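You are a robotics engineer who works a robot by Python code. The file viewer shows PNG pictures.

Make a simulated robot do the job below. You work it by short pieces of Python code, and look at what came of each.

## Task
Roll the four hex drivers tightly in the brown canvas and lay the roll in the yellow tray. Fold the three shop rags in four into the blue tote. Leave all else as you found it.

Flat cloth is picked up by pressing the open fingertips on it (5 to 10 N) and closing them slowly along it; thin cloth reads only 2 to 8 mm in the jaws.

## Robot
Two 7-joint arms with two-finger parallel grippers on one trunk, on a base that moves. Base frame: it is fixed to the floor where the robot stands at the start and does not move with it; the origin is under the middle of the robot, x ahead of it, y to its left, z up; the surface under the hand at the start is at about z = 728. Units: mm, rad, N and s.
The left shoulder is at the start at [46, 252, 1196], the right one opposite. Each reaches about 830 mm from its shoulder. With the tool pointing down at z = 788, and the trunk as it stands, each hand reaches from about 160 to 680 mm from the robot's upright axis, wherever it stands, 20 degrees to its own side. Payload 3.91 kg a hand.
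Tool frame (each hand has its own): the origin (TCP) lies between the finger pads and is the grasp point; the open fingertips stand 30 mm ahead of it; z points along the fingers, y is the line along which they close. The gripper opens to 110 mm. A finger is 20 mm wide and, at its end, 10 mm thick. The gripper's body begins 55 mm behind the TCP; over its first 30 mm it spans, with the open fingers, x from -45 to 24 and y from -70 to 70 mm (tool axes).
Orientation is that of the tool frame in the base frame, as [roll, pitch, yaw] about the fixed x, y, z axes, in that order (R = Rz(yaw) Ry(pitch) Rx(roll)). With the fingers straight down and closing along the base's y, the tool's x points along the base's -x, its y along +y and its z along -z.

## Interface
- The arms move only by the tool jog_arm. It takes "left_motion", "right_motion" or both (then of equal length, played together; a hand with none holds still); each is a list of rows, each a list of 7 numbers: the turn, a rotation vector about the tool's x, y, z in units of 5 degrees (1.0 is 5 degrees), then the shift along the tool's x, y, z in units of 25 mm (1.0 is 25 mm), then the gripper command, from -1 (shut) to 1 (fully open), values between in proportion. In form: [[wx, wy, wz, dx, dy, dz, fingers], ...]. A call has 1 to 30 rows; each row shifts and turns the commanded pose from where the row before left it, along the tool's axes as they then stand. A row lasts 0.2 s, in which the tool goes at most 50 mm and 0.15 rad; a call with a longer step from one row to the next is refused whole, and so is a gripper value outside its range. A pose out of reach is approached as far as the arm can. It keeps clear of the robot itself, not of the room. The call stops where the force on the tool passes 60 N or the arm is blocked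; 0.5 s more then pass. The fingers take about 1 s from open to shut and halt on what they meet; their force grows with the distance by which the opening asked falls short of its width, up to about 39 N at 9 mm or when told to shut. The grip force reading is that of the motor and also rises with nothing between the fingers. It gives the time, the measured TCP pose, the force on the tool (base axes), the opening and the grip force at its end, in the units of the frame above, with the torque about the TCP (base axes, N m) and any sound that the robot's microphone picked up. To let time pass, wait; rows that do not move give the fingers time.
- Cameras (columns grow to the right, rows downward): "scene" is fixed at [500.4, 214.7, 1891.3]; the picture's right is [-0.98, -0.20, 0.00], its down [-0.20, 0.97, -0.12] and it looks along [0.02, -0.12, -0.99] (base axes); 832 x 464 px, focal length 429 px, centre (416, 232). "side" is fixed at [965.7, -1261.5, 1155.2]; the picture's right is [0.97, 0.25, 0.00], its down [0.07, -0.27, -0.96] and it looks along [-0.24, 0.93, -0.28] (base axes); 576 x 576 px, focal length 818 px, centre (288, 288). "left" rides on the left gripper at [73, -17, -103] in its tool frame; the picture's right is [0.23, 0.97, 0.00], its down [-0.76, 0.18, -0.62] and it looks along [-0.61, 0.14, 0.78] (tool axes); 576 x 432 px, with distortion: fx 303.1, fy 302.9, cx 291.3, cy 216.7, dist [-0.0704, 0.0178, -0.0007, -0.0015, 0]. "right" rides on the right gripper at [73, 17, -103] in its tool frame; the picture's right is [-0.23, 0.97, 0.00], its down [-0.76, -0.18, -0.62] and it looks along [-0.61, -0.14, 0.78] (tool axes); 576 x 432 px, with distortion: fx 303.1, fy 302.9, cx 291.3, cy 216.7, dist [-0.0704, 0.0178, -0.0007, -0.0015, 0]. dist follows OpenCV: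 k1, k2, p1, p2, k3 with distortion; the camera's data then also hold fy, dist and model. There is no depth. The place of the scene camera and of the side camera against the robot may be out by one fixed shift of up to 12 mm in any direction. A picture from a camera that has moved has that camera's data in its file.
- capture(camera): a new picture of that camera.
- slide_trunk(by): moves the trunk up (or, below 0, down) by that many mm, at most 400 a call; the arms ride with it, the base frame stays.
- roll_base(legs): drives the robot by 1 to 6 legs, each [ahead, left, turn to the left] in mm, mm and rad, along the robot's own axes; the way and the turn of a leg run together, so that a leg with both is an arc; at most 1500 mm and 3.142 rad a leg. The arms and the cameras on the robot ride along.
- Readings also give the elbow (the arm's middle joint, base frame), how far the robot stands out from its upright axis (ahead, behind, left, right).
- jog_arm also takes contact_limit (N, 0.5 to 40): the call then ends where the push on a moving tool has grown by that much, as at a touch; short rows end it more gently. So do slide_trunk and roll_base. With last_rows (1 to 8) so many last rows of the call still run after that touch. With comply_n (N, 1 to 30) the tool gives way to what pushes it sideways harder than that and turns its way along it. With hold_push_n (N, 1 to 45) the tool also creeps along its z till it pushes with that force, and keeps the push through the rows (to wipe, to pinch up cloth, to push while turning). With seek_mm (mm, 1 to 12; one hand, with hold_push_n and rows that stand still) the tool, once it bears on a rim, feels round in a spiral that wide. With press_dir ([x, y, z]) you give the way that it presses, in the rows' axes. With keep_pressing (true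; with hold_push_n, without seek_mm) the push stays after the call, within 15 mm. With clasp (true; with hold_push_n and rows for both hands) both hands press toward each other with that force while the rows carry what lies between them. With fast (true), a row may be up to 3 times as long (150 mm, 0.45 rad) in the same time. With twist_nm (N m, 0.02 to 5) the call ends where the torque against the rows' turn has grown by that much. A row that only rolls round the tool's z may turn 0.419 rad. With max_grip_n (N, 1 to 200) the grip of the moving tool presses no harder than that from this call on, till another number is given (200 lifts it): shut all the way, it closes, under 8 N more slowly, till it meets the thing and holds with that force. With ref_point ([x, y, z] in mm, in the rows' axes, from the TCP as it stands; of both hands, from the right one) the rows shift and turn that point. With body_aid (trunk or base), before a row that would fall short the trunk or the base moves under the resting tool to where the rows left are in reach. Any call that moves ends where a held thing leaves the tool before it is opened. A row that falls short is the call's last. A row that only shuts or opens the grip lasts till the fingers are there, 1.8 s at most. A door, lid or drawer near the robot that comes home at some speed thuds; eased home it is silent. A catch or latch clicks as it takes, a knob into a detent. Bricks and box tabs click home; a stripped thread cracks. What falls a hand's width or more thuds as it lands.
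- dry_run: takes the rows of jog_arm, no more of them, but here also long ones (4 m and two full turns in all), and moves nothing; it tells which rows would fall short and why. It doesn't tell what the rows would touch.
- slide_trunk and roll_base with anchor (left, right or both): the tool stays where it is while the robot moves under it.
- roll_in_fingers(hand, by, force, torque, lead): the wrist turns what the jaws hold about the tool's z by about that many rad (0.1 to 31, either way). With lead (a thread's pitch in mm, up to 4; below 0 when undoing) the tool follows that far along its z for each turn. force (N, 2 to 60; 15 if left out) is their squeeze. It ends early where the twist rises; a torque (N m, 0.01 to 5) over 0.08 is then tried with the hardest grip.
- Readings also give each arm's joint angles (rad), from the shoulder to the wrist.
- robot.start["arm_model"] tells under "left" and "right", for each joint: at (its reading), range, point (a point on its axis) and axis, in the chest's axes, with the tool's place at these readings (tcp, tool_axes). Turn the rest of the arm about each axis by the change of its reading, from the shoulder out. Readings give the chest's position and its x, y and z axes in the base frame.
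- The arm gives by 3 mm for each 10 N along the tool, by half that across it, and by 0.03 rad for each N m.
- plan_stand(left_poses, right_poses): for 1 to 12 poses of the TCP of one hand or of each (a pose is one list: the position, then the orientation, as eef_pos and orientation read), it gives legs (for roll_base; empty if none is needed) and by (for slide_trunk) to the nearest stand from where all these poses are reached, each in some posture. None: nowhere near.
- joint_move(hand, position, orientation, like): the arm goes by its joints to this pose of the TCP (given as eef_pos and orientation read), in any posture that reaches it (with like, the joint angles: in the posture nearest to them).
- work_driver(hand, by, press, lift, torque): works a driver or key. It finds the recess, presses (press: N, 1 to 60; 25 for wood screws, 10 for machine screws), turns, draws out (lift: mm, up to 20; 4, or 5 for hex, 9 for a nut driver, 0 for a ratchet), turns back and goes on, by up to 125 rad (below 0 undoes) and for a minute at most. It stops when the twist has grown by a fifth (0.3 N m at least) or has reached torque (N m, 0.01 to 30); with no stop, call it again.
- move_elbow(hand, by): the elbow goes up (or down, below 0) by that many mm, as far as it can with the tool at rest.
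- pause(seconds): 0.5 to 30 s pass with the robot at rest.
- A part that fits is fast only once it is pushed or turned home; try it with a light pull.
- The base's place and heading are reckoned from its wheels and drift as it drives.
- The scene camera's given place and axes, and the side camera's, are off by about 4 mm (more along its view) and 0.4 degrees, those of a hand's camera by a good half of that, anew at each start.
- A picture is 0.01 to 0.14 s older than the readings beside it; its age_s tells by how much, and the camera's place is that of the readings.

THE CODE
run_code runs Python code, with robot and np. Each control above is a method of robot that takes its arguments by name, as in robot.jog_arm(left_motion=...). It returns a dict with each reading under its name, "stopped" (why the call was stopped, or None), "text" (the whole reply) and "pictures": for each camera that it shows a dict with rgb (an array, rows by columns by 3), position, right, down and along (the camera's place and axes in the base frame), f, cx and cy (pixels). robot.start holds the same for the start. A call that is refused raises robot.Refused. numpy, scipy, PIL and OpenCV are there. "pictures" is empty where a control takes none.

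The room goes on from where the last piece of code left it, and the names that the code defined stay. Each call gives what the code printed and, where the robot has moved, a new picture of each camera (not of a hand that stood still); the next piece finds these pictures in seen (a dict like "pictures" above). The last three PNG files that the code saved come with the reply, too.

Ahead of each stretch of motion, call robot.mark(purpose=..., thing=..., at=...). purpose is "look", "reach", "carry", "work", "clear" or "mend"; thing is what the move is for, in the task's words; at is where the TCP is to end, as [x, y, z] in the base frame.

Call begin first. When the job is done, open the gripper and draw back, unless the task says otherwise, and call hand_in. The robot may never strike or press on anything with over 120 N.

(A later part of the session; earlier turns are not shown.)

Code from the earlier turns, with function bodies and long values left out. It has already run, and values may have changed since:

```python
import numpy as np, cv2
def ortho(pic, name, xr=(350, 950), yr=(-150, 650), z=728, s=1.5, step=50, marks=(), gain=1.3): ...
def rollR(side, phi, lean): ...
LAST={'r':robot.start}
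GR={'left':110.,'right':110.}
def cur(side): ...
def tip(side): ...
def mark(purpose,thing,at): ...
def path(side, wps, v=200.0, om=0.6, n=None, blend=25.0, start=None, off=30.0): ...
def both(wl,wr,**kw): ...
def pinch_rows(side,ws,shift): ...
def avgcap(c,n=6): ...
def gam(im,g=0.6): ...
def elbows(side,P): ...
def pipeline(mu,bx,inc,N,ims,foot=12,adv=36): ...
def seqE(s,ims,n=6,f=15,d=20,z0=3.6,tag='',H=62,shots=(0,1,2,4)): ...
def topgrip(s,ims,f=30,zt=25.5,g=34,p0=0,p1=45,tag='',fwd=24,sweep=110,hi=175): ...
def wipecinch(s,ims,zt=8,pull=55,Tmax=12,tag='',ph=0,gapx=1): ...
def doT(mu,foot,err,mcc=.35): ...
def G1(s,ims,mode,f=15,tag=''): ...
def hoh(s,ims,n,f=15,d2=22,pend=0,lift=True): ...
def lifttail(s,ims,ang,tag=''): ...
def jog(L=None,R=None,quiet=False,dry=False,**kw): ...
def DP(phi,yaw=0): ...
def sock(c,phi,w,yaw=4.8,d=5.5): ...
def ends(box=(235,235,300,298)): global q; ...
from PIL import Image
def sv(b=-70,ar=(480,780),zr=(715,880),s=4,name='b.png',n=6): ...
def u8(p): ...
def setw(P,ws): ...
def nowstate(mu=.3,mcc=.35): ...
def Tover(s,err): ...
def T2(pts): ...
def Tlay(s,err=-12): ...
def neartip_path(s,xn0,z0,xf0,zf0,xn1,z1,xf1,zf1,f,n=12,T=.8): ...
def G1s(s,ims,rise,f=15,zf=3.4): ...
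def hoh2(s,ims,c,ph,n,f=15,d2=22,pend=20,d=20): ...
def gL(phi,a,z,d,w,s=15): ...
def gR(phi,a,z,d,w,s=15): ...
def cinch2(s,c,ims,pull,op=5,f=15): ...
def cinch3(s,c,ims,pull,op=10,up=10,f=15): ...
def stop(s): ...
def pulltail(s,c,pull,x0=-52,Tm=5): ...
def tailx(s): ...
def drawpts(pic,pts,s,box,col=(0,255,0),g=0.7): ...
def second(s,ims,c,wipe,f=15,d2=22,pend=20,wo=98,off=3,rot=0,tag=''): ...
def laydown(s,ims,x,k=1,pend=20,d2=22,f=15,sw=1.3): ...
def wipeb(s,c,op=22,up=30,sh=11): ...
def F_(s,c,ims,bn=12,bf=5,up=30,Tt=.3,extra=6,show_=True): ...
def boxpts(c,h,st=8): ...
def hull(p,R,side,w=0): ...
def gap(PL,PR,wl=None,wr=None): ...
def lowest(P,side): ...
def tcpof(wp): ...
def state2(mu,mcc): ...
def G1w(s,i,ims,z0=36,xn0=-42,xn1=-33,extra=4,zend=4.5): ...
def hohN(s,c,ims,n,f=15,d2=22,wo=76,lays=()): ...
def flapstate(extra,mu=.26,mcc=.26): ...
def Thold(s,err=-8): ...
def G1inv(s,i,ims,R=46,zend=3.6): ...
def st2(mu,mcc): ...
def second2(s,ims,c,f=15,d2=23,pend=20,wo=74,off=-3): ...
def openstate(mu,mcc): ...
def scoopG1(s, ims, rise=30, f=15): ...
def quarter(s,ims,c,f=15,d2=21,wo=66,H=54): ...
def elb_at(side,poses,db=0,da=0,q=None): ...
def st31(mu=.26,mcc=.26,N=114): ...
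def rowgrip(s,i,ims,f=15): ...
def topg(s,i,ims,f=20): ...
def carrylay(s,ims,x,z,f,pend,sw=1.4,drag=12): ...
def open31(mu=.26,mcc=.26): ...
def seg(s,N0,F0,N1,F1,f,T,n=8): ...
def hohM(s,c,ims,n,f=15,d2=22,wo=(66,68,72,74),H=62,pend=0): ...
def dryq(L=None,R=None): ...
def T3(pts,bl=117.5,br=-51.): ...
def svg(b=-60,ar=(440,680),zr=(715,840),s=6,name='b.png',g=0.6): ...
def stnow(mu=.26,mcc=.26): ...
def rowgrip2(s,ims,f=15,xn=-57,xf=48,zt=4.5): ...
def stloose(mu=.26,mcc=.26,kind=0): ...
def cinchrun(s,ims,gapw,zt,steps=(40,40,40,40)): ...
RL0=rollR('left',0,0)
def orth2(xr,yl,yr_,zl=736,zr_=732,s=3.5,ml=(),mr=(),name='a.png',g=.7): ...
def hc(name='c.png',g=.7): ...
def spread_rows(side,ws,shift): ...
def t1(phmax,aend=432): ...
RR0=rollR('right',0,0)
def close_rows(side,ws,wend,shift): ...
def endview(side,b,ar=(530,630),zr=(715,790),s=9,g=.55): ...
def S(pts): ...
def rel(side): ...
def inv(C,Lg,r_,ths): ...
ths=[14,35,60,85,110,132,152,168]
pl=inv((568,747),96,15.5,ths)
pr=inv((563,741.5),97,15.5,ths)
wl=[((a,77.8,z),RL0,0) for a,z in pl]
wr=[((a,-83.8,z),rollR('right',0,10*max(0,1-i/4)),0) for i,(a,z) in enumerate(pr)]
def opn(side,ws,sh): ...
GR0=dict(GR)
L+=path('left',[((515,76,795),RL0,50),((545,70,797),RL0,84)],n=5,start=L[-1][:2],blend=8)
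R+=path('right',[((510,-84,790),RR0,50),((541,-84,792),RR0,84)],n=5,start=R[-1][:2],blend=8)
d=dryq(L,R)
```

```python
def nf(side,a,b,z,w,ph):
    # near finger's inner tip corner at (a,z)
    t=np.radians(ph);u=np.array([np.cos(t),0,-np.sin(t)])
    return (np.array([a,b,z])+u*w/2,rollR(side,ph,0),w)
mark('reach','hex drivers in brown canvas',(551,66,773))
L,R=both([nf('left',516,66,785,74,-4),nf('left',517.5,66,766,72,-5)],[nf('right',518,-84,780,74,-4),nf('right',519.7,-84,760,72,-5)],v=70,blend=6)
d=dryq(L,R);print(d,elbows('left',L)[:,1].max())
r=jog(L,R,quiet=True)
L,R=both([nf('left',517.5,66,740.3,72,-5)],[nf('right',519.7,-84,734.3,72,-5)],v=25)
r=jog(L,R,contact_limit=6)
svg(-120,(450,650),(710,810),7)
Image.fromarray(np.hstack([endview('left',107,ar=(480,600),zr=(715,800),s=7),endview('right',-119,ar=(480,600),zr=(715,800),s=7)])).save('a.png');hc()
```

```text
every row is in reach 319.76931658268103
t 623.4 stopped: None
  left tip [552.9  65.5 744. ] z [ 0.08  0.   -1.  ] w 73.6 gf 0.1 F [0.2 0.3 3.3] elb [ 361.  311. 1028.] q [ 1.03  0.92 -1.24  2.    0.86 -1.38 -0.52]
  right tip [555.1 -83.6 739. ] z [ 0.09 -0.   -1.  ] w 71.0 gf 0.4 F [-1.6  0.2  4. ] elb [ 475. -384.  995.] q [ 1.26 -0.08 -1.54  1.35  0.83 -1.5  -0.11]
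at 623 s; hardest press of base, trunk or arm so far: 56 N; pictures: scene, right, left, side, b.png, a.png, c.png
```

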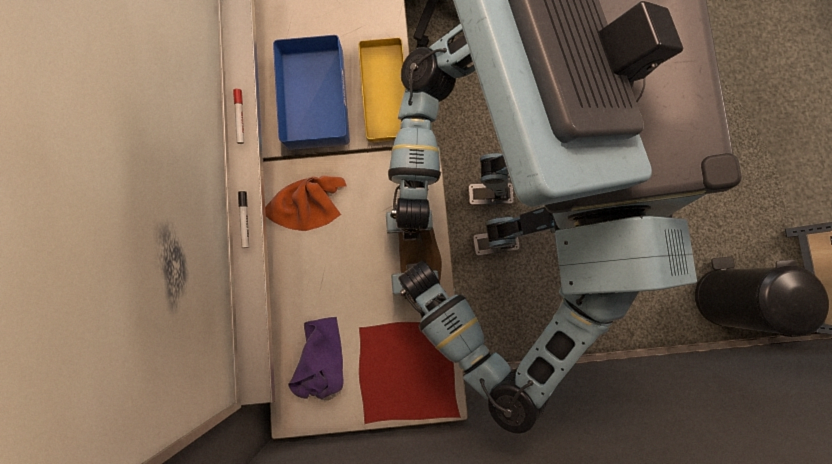

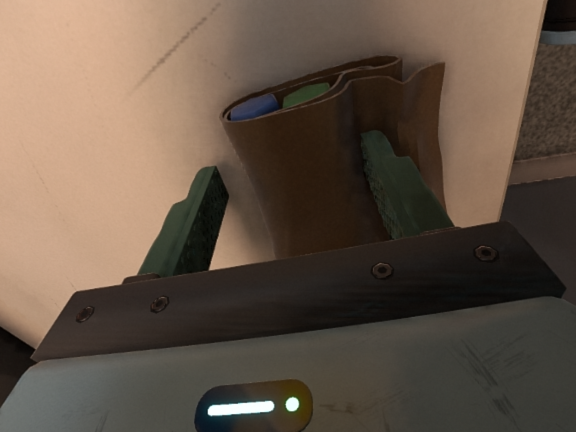

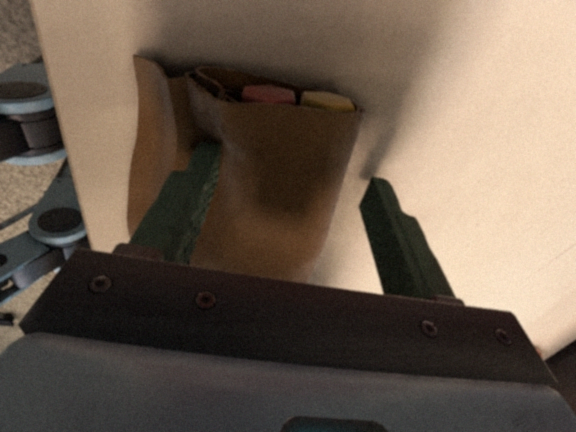

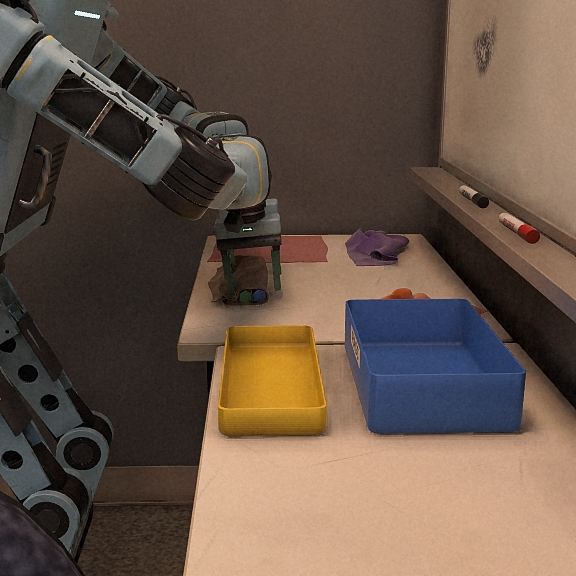

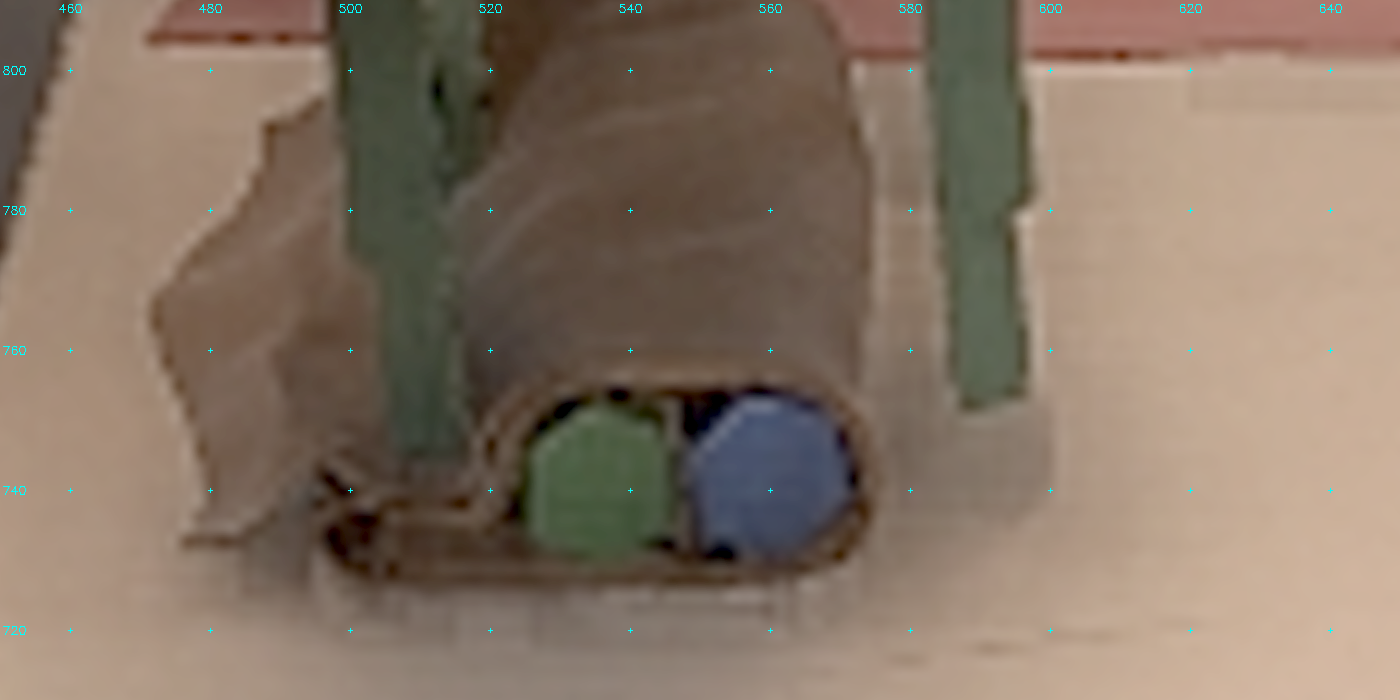

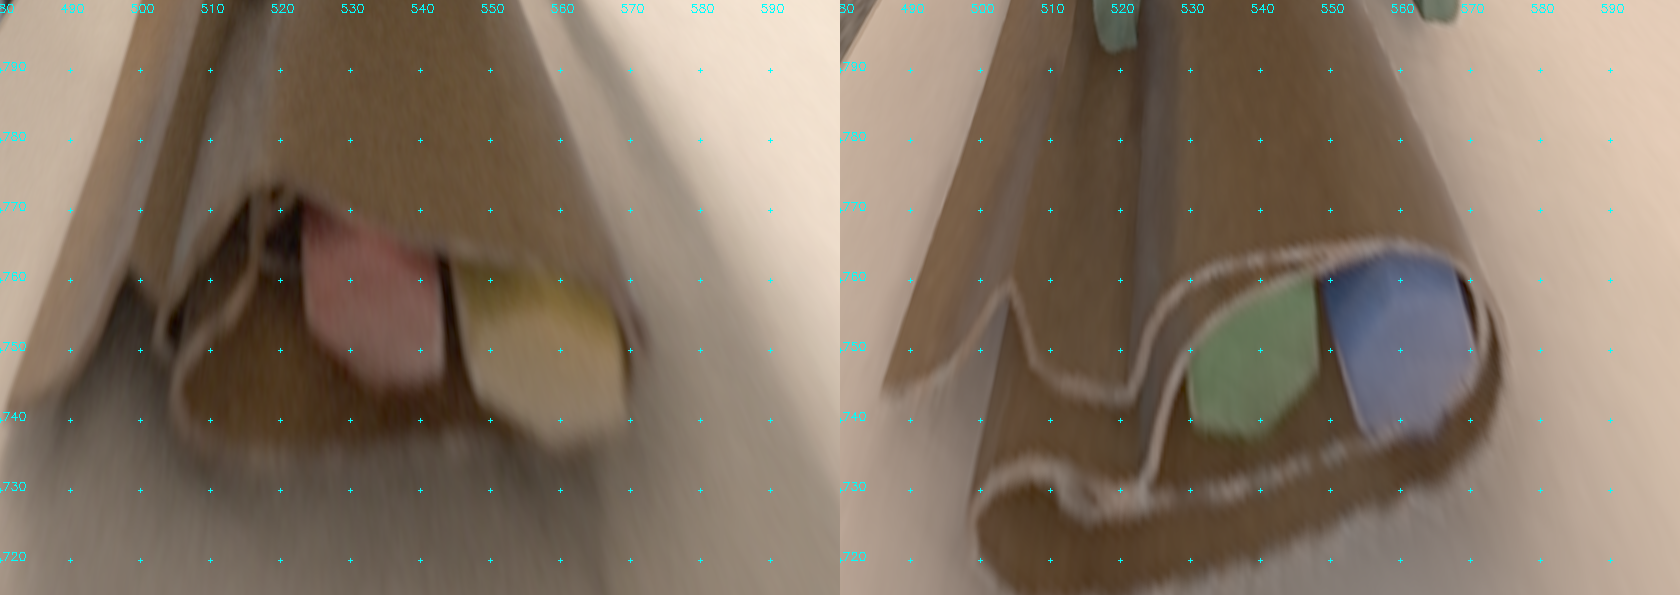

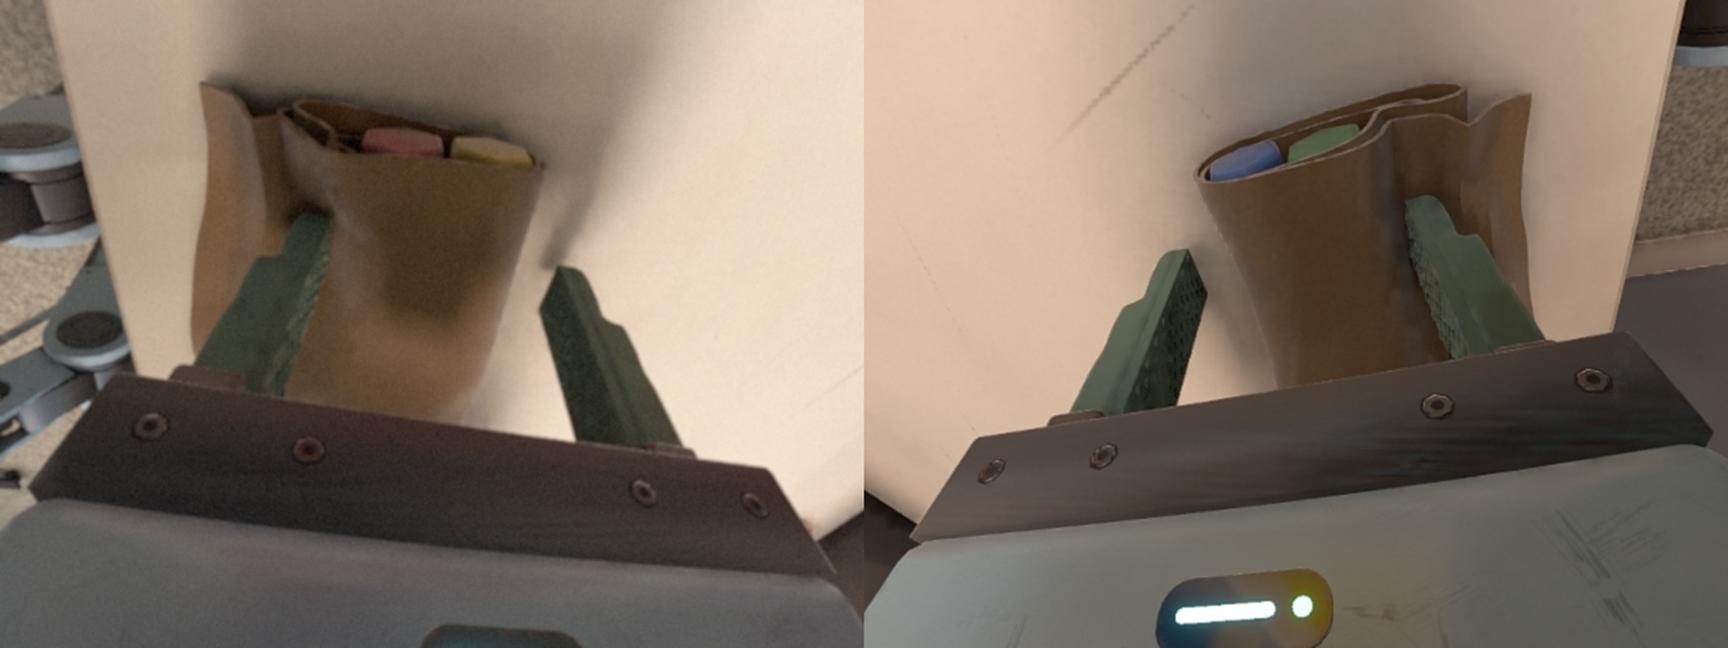

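```python
mark('reach','hex drivers in brown canvas',(544,66,771))
def grip_rows(side,a0,b,z,ws,phs,das):
    out=[]
    for w,ph,da in zip(ws,phs,das):
        ww=max(w,28);p,Rm,_=nf(side,a0+da,b,z,ww,ph);out.append((p-30*Rm[:,2],Rm,w))
    return out
ws=[65,59,54,49,44,39,34,29,0,0];phs=[-3.5,-2,-1,-1,-1,-1,-1,-1,-1,-1];das=[0,0.5,1.5,3,5.5,8,10.5,13,13.5,13.5]
L=grip_rows('left',516.4,65.6,740.5,ws,phs,das);R=grip_rows('right',519.9,-83.7,735.2,ws,phs,das)
r=jog(L,R,max_grip_n=200)
svg(-120,(450,650),(710,810),7)
Image.fromarray(np.hstack([endview('left',107,ar=(480,600),zr=(715,800),s=7),endview('right',-119,ar=(480,600),zr=(715,800),s=7)])).save('a.png');hc()
```

```text
t 626.6 stopped: None
  left tip [543.7  65.6 744.3] z [ 0.02 -0.   -1.  ] w 26.8 gf 38.7 F [-0.8  0.5  9.7] elb [ 363.  311. 1028.] q [ 1.04  0.92 -1.24  1.99  0.92 -1.4  -0.55]
  right tip [549.7 -83.9 739.3] z [ 0.03  0.   -1.  ] w 27.6 gf 39.0 F [ 1.4  0.  11.3] elb [ 475. -383.  994.] q [ 1.26 -0.08 -1.52  1.33  0.87 -1.51 -0.15]
at 627 s; hardest press of base, trunk or arm so far: 56 N; pictures: scene, right, left, side, b.png, a.png, c.png
```

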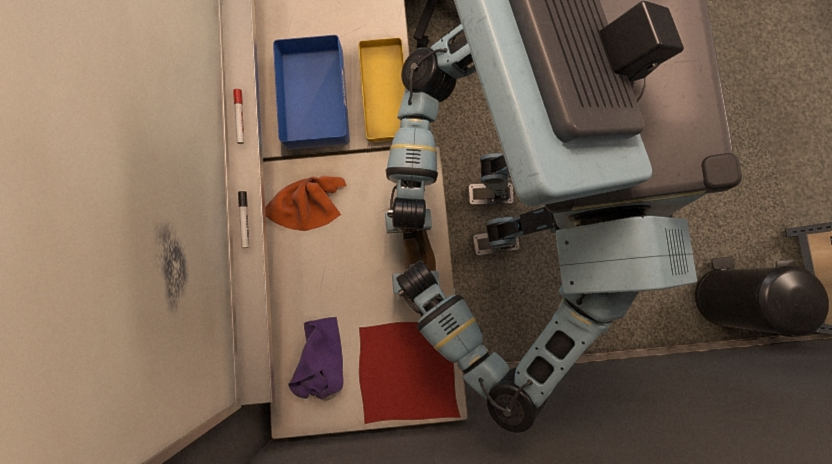

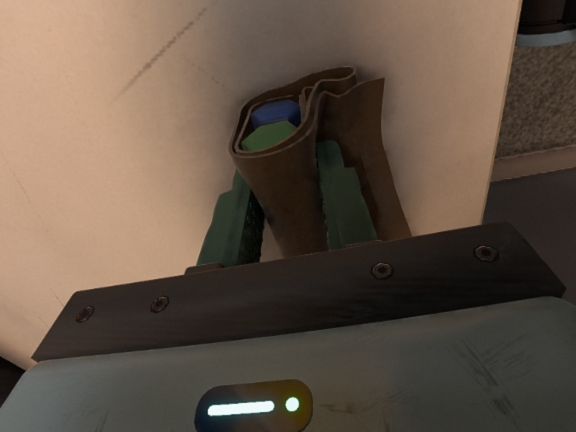

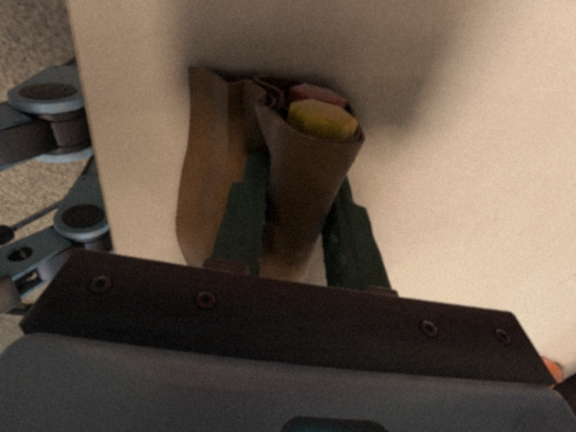

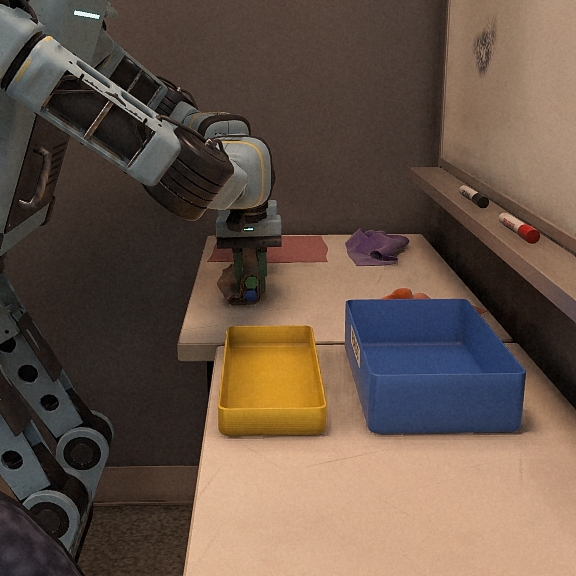

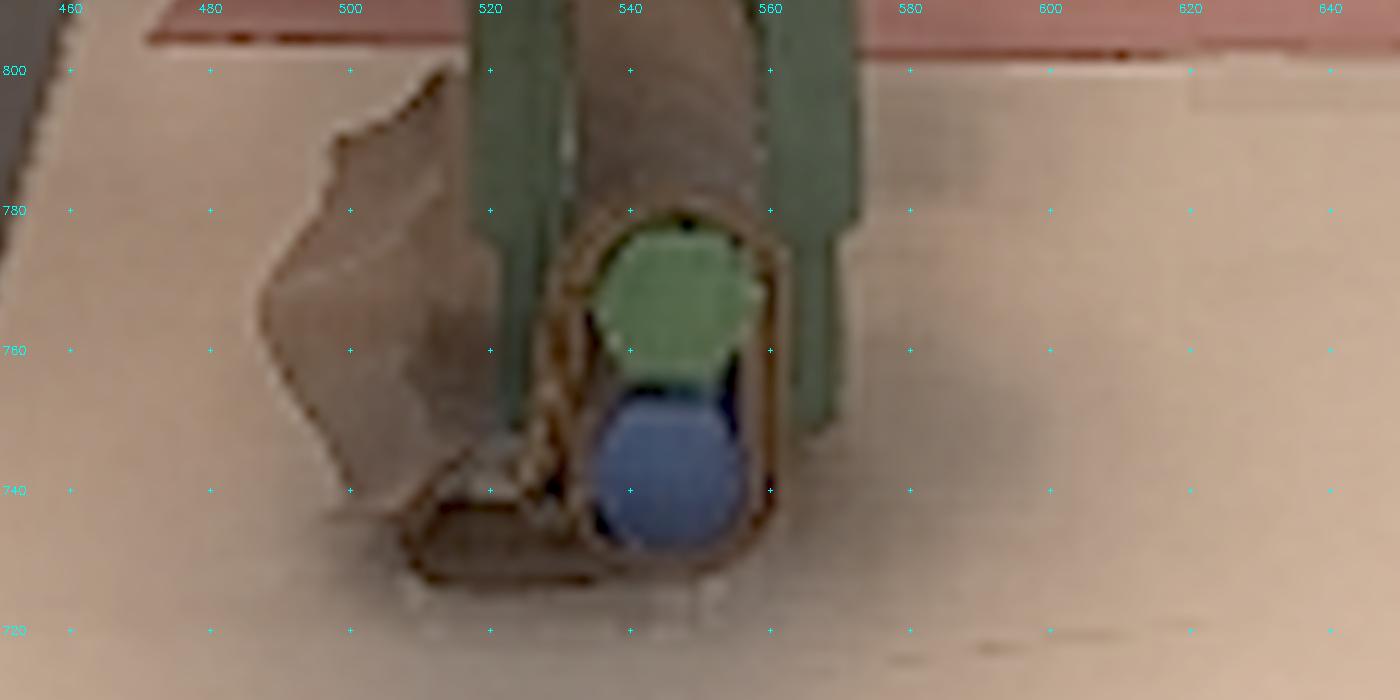

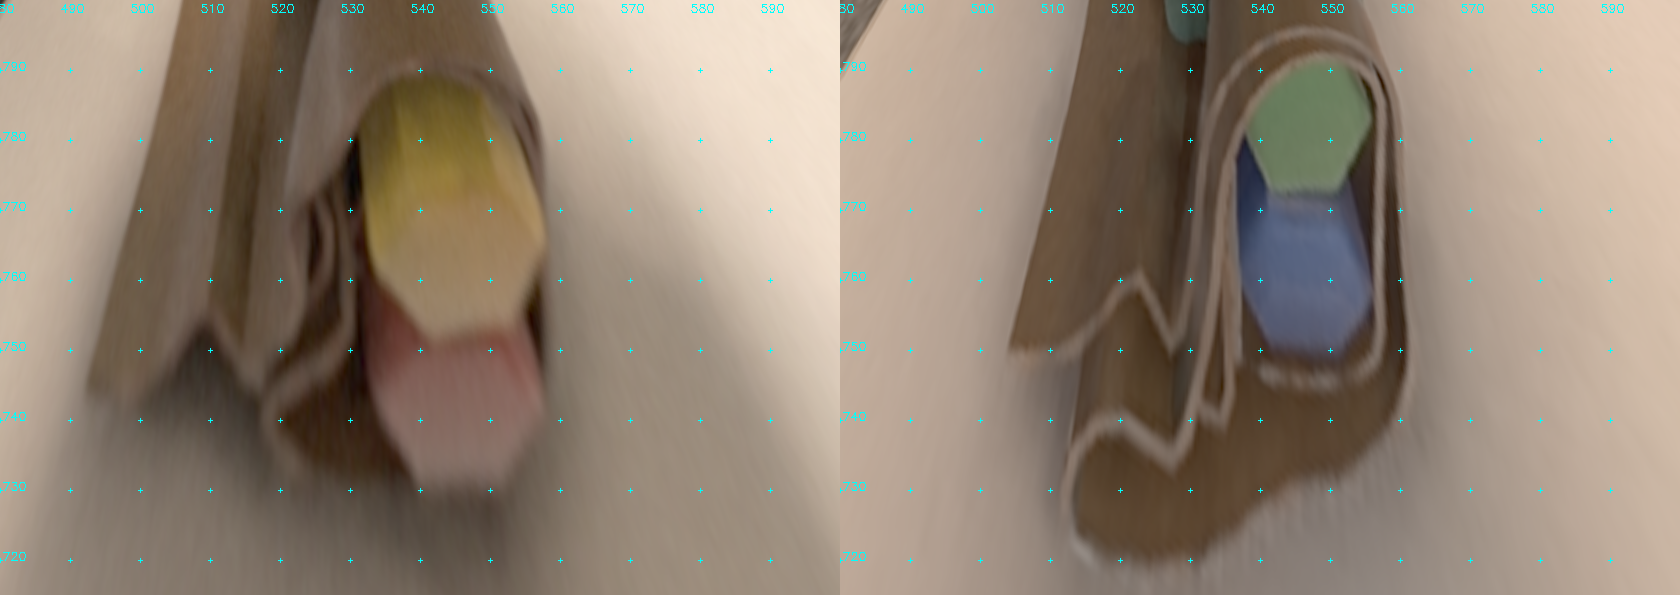

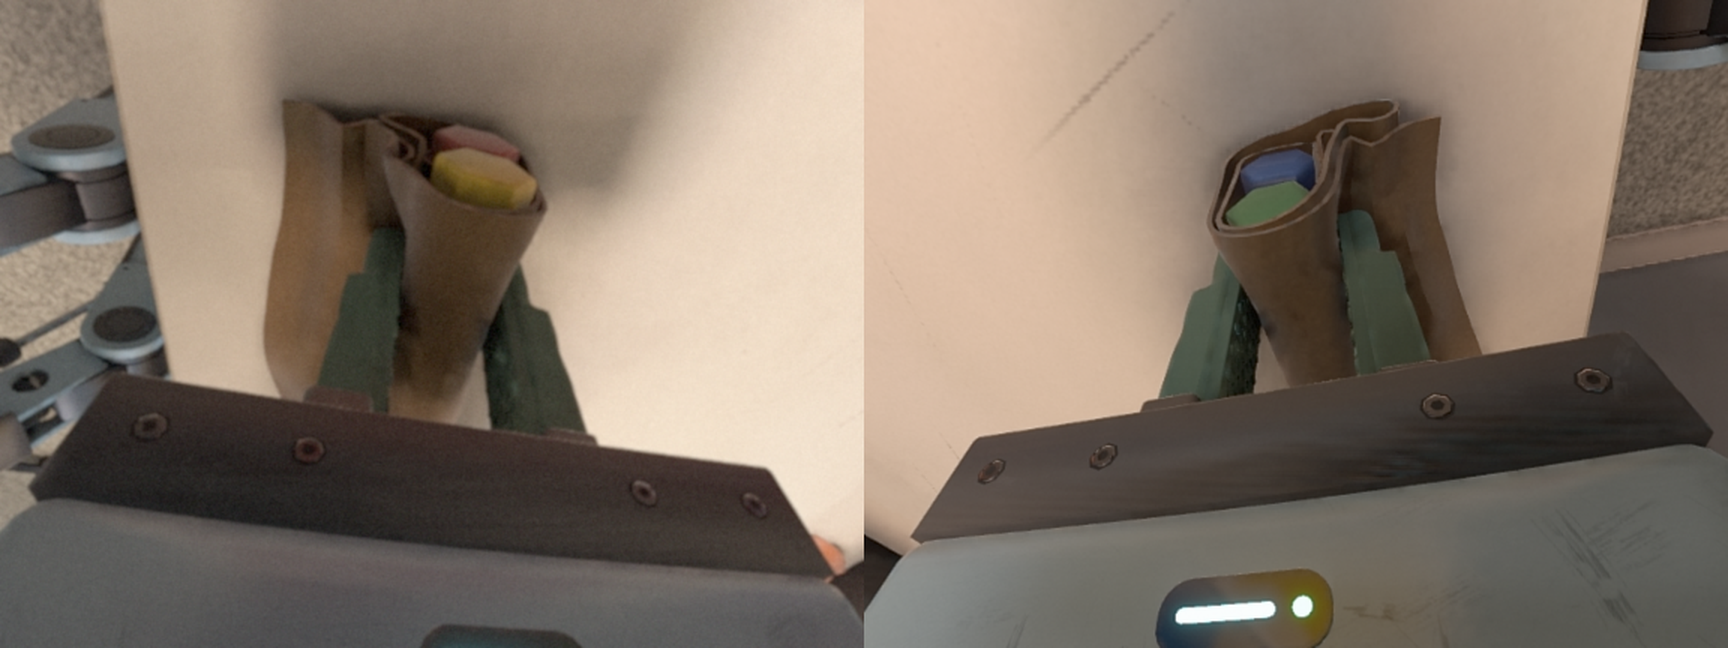

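```python
sc=avgcap('scene',10);sc['rgb']=gam(sc['rgb'],.7)
ortho(sc,'a.png',xr=(480,900),yr=(-680,-280),z=760,s=3,step=20,gain=1)
svg(-620,(480,900),(700,860),3)
print(LAST['r']['robot x, y, heading'],LAST['r']['stands out'])
s0=avgcap('scene',4);Image.fromarray(gam(s0['rgb'],.7)).resize((1664,928),Image.LANCZOS).save('c.png')
```

```text
[213.6, -138.0, 0.279] [440.0, 280.0, 570.0, 310.0]
at 627 s; hardest press of base, trunk or arm so far: 56 N; pictures: a.png, b.png, c.png
```

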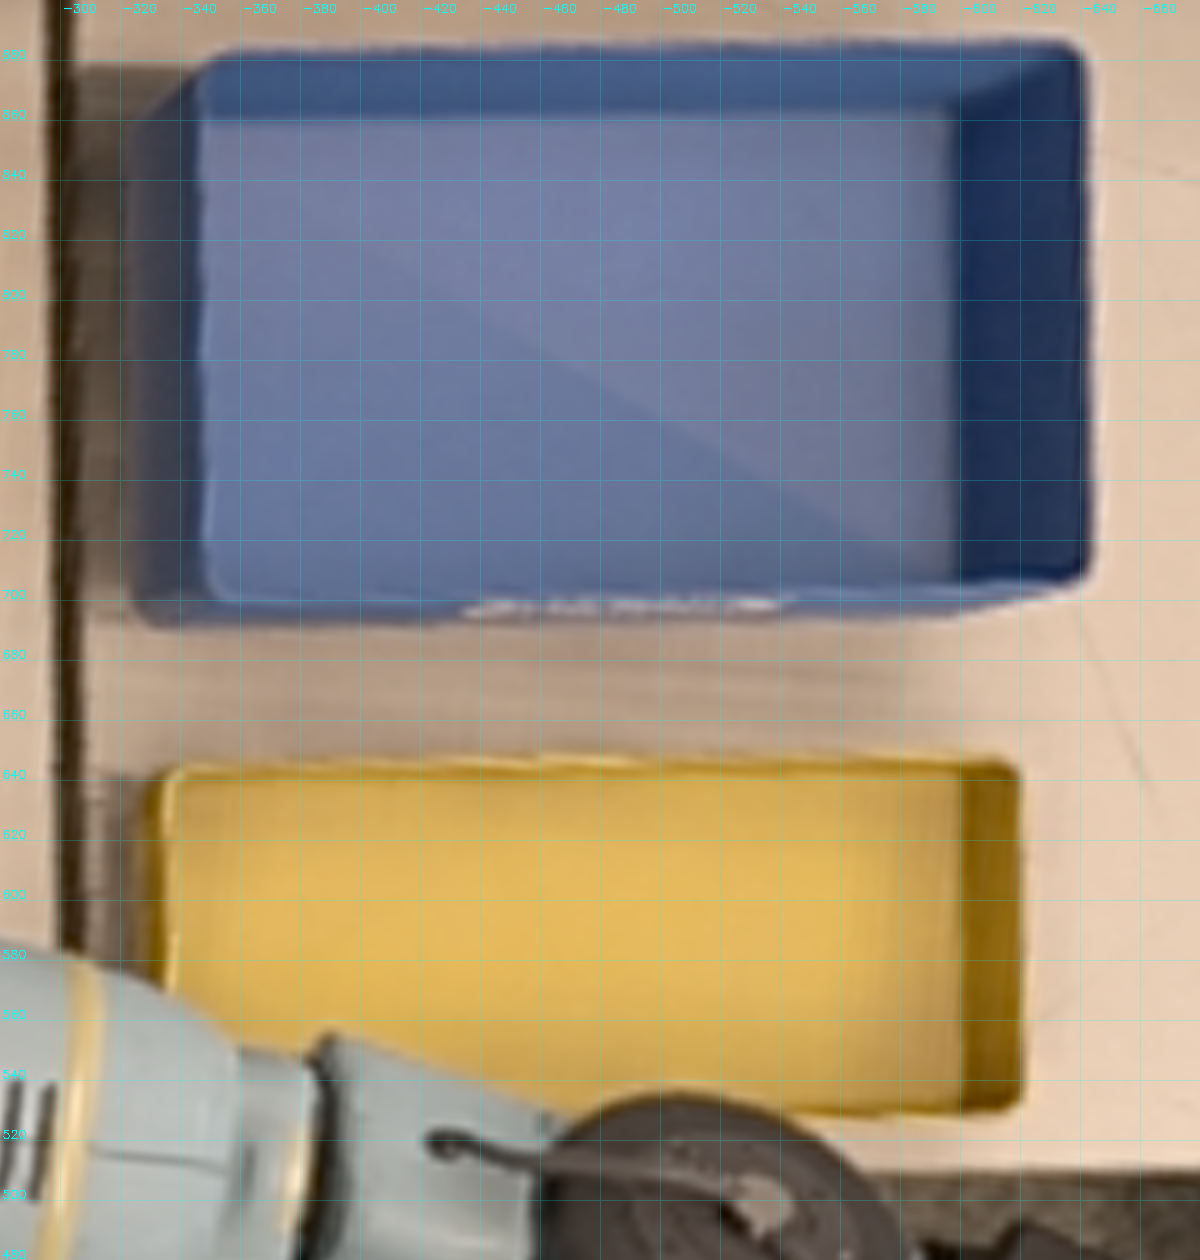

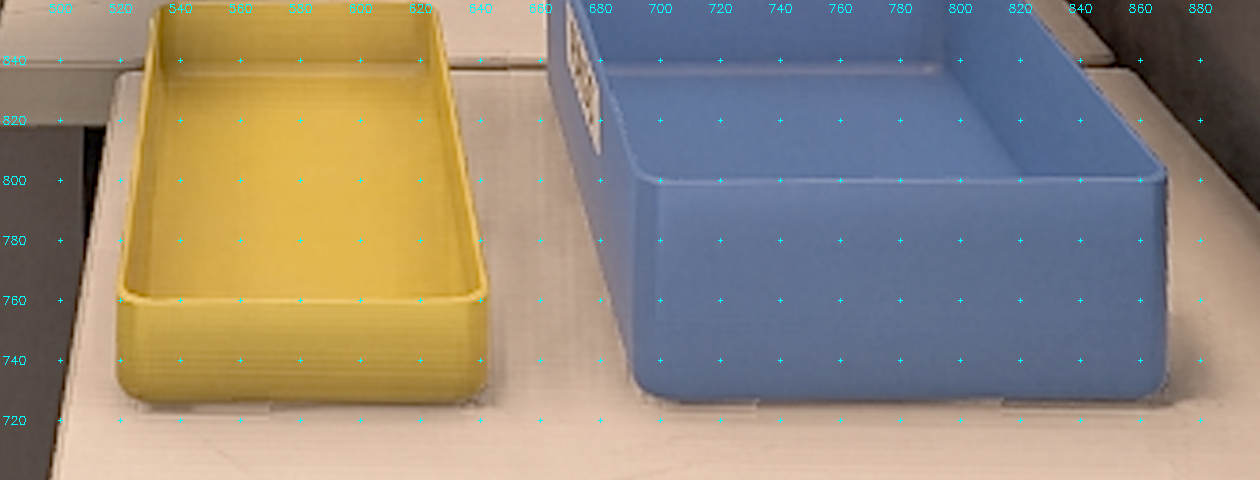

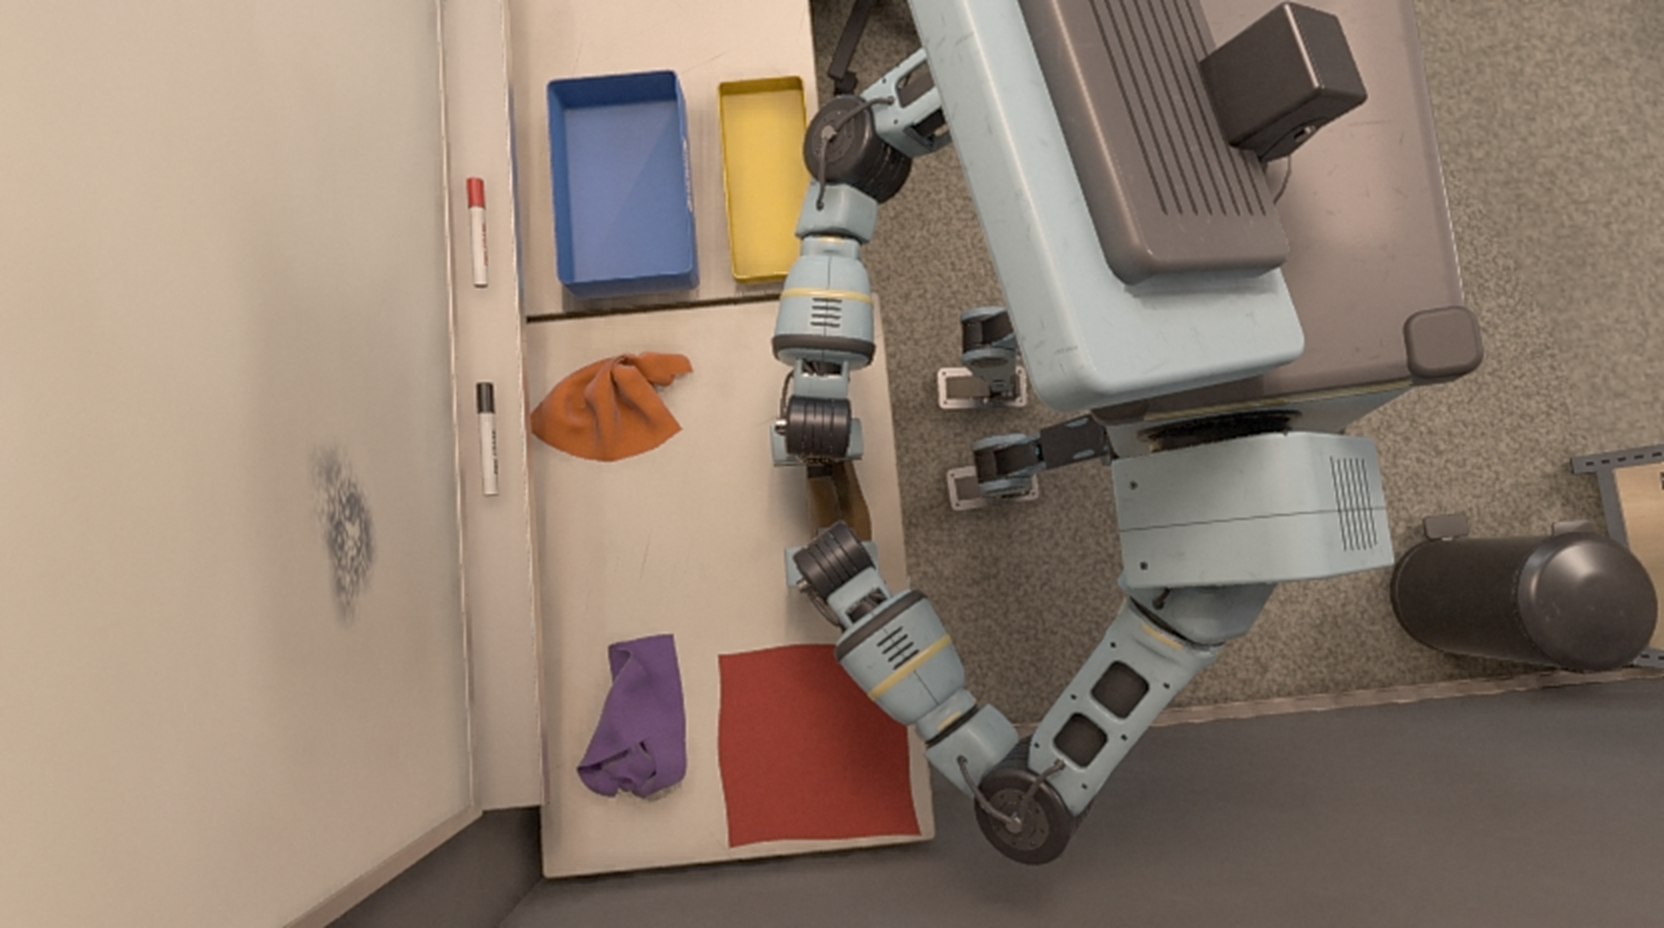

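```python
tl=tip('left');tr_=tip('right')
RLc=cur('left')[1];RRc=cur('right')[1]
mark('carry','hex drivers in brown canvas',(585,-60,855))
wl=[(tl+np.array([0,0,20]),RL0,0),(tl+np.array([12,-15,65]),RL0,0),(tl+np.array([42,-121,82]),RL0,0)]
wr=[(tr_+np.array([0,0,20]),RR0,0),(tr_+np.array([11,-14.5,65]),RR0,0),(tr_+np.array([38,-120,82]),RR0,0)]
L,R=both(wl,wr,v=90,blend=18)
d=dryq(L,R);print(d,gap(L,R,28,28).min())
if d.startswith('every'):
    r=jog(L,R)
    svg(-240,(480,700),(740,900),6);hc()
```

```text
every row is in reach 59.0
t 629.5 stopped: None
  left tip [586.2 -54.8 822.2] z [ 0.01  0.   -1.  ] w 26.8 gf 38.3 F [-0.   0.9 -1.4] elb [ 449.  222. 1019.] q [ 1.25  0.58 -1.22  1.91  1.02 -1.69 -0.37]
  right tip [ 587.  -203.9  816.4] z [-0.01  0.   -1.  ] w 26.8 gf 34.6 F [ 0.3  0.8 -0.7] elb [ 496. -498. 1024.] q [ 1.36  0.26 -1.38  1.69  1.04 -1.66 -0.22]
at 630 s; hardest press of base, trunk or arm so far: 56 N; pictures: scene, right, left, side, b.png, c.png
```

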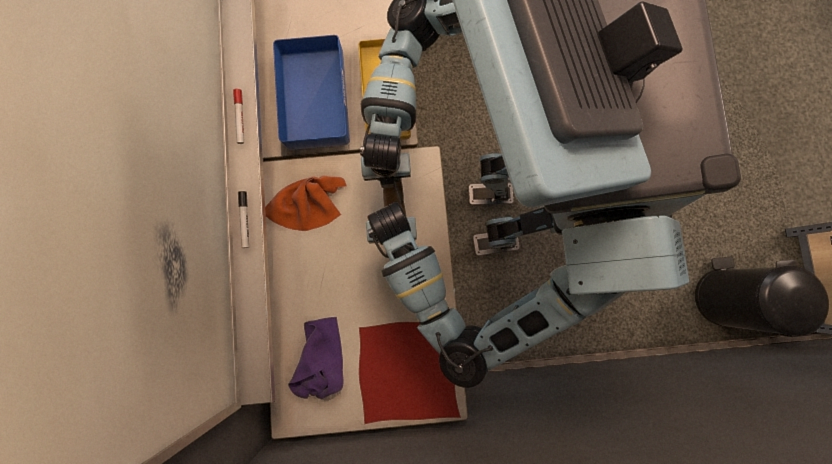

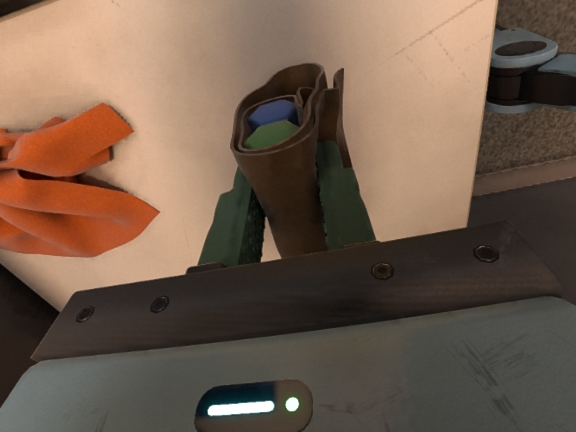

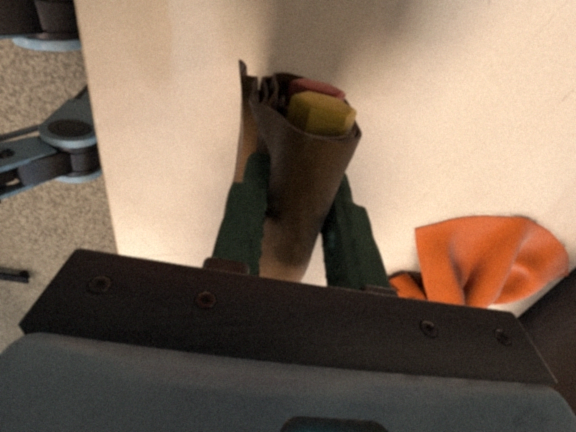

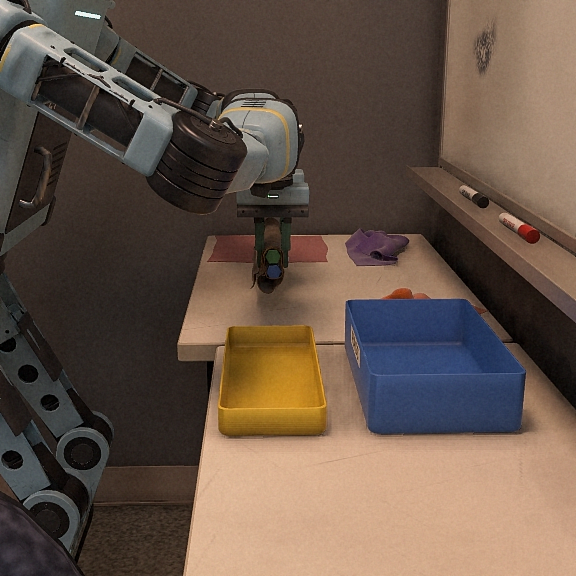

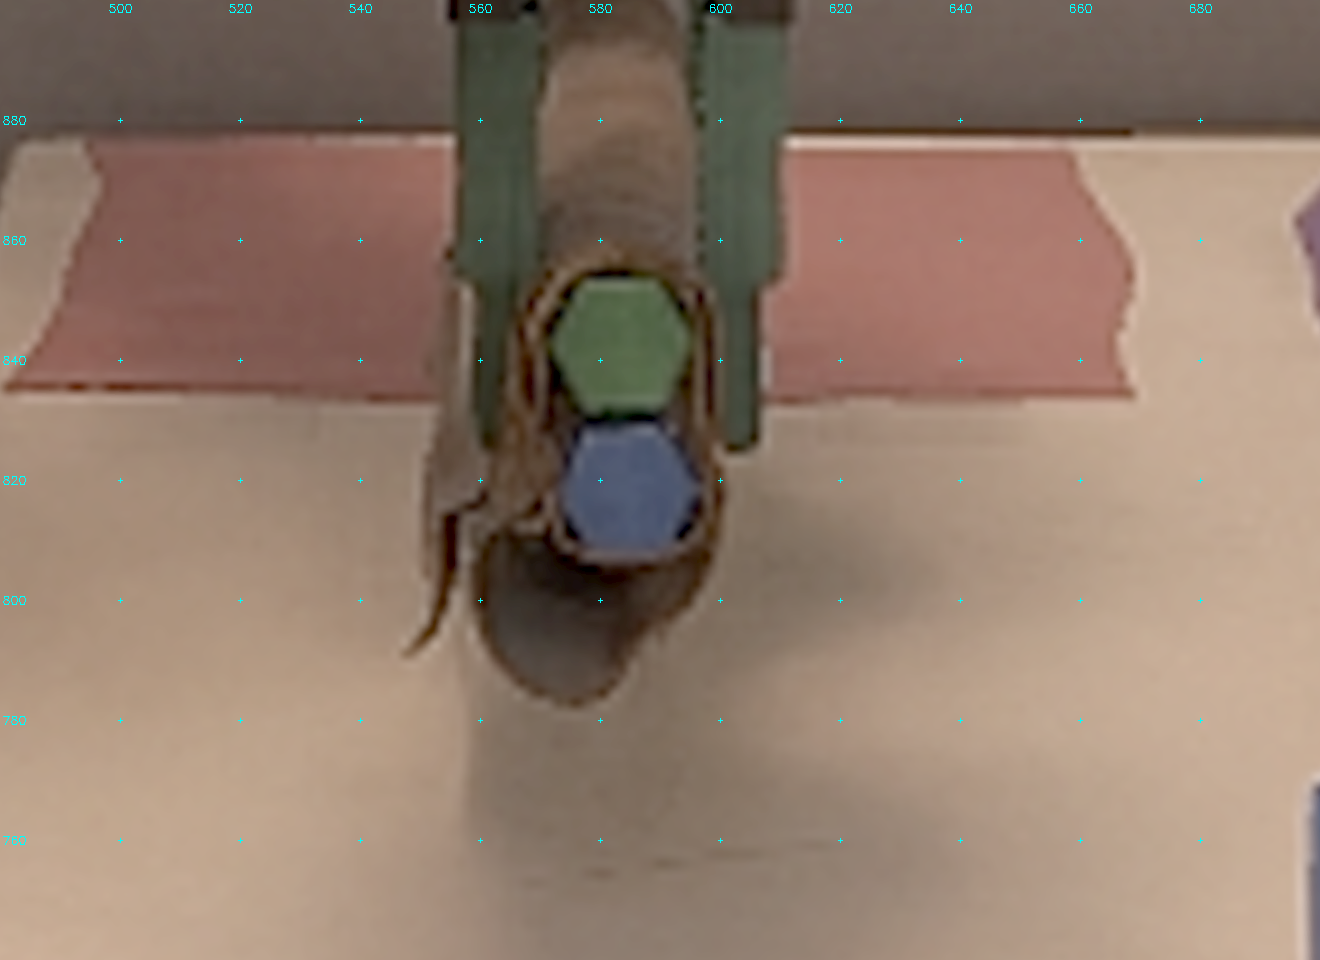

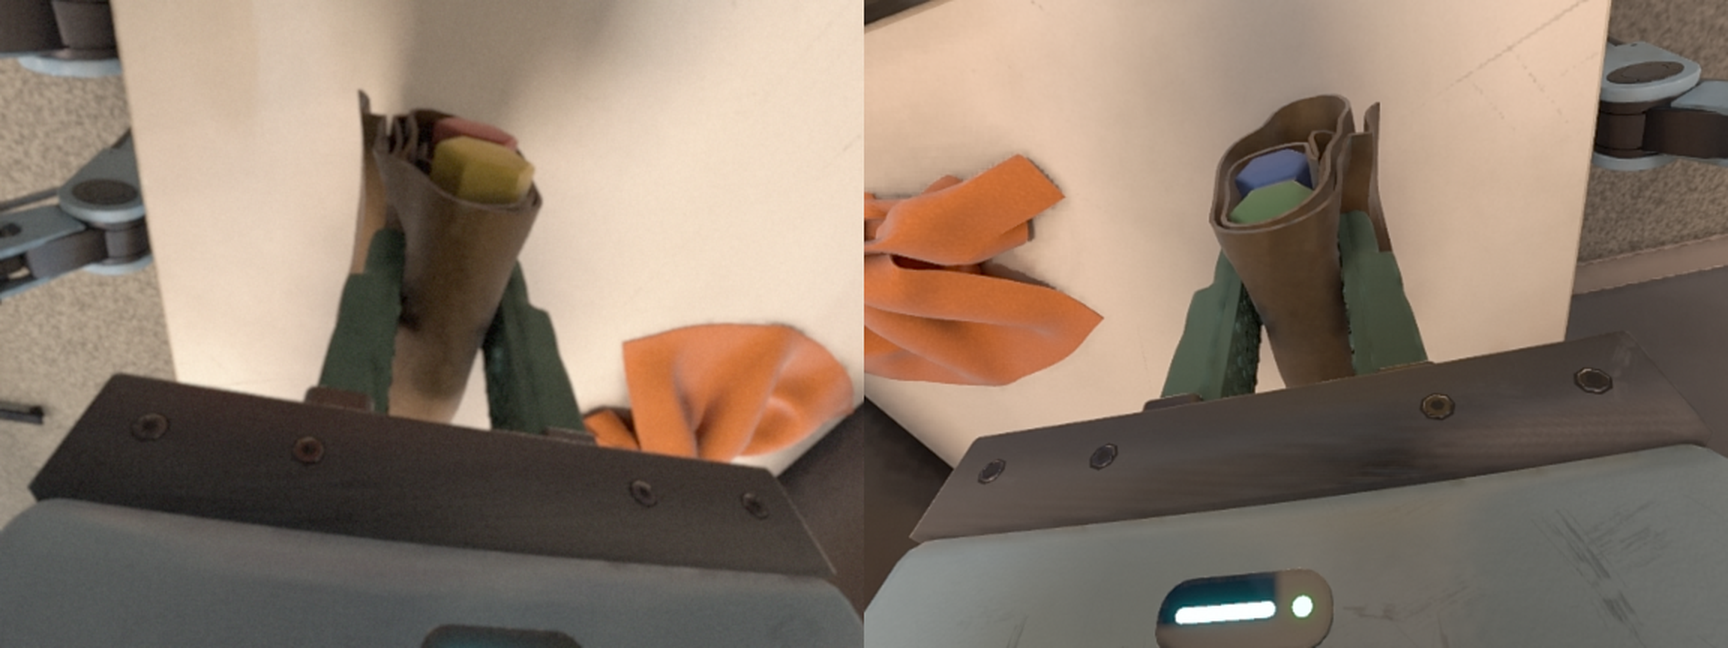

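```python
tl=tip('left');tr_=tip('right')
OFFL=np.array([-0.8,-54.8,5.6]);OFFR=np.array([0,-203.9,0])
mark('work','hex drivers in brown canvas',(545,-55,781))
L,R=both(*S([(603,790,0),(604,768,0),(592,753,0),(578,746.5,0),(545,746,0)]),v=55,blend=6)
d=dryq(L,R);print(d)
if d.startswith('every'):
    r=jog(L,R)
    svg(-240,(480,640),(715,800),8)
    Image.fromarray(np.hstack([endview('left',-14,ar=(490,610),zr=(715,800),s=7),endview('right',-239,ar=(490,610),zr=(715,800),s=7)])).save('a.png');hc()
```

```text
every row is in reach
t 632.5 stopped: None
  left tip [543.8 -54.9 751.7] z [-0.01 -0.   -1.  ] w 26.5 gf 38.4 F [ 0.6  0.2 -1.1] elb [421. 227. 992.] q [ 1.12  0.6  -1.32  1.92  0.89 -1.57 -0.34]
  right tip [ 544.9 -204.3  746.2] z [-0. -0. -1.] w 26.8 gf 34.7 F [0.3 0.6 0.4] elb [ 469. -503.  988.] q [ 1.22  0.28 -1.46  1.7   0.9  -1.56 -0.18]
at 633 s; hardest press of base, trunk or arm so far: 56 N; pictures: scene, right, left, side, b.png, a.png, c.png
```

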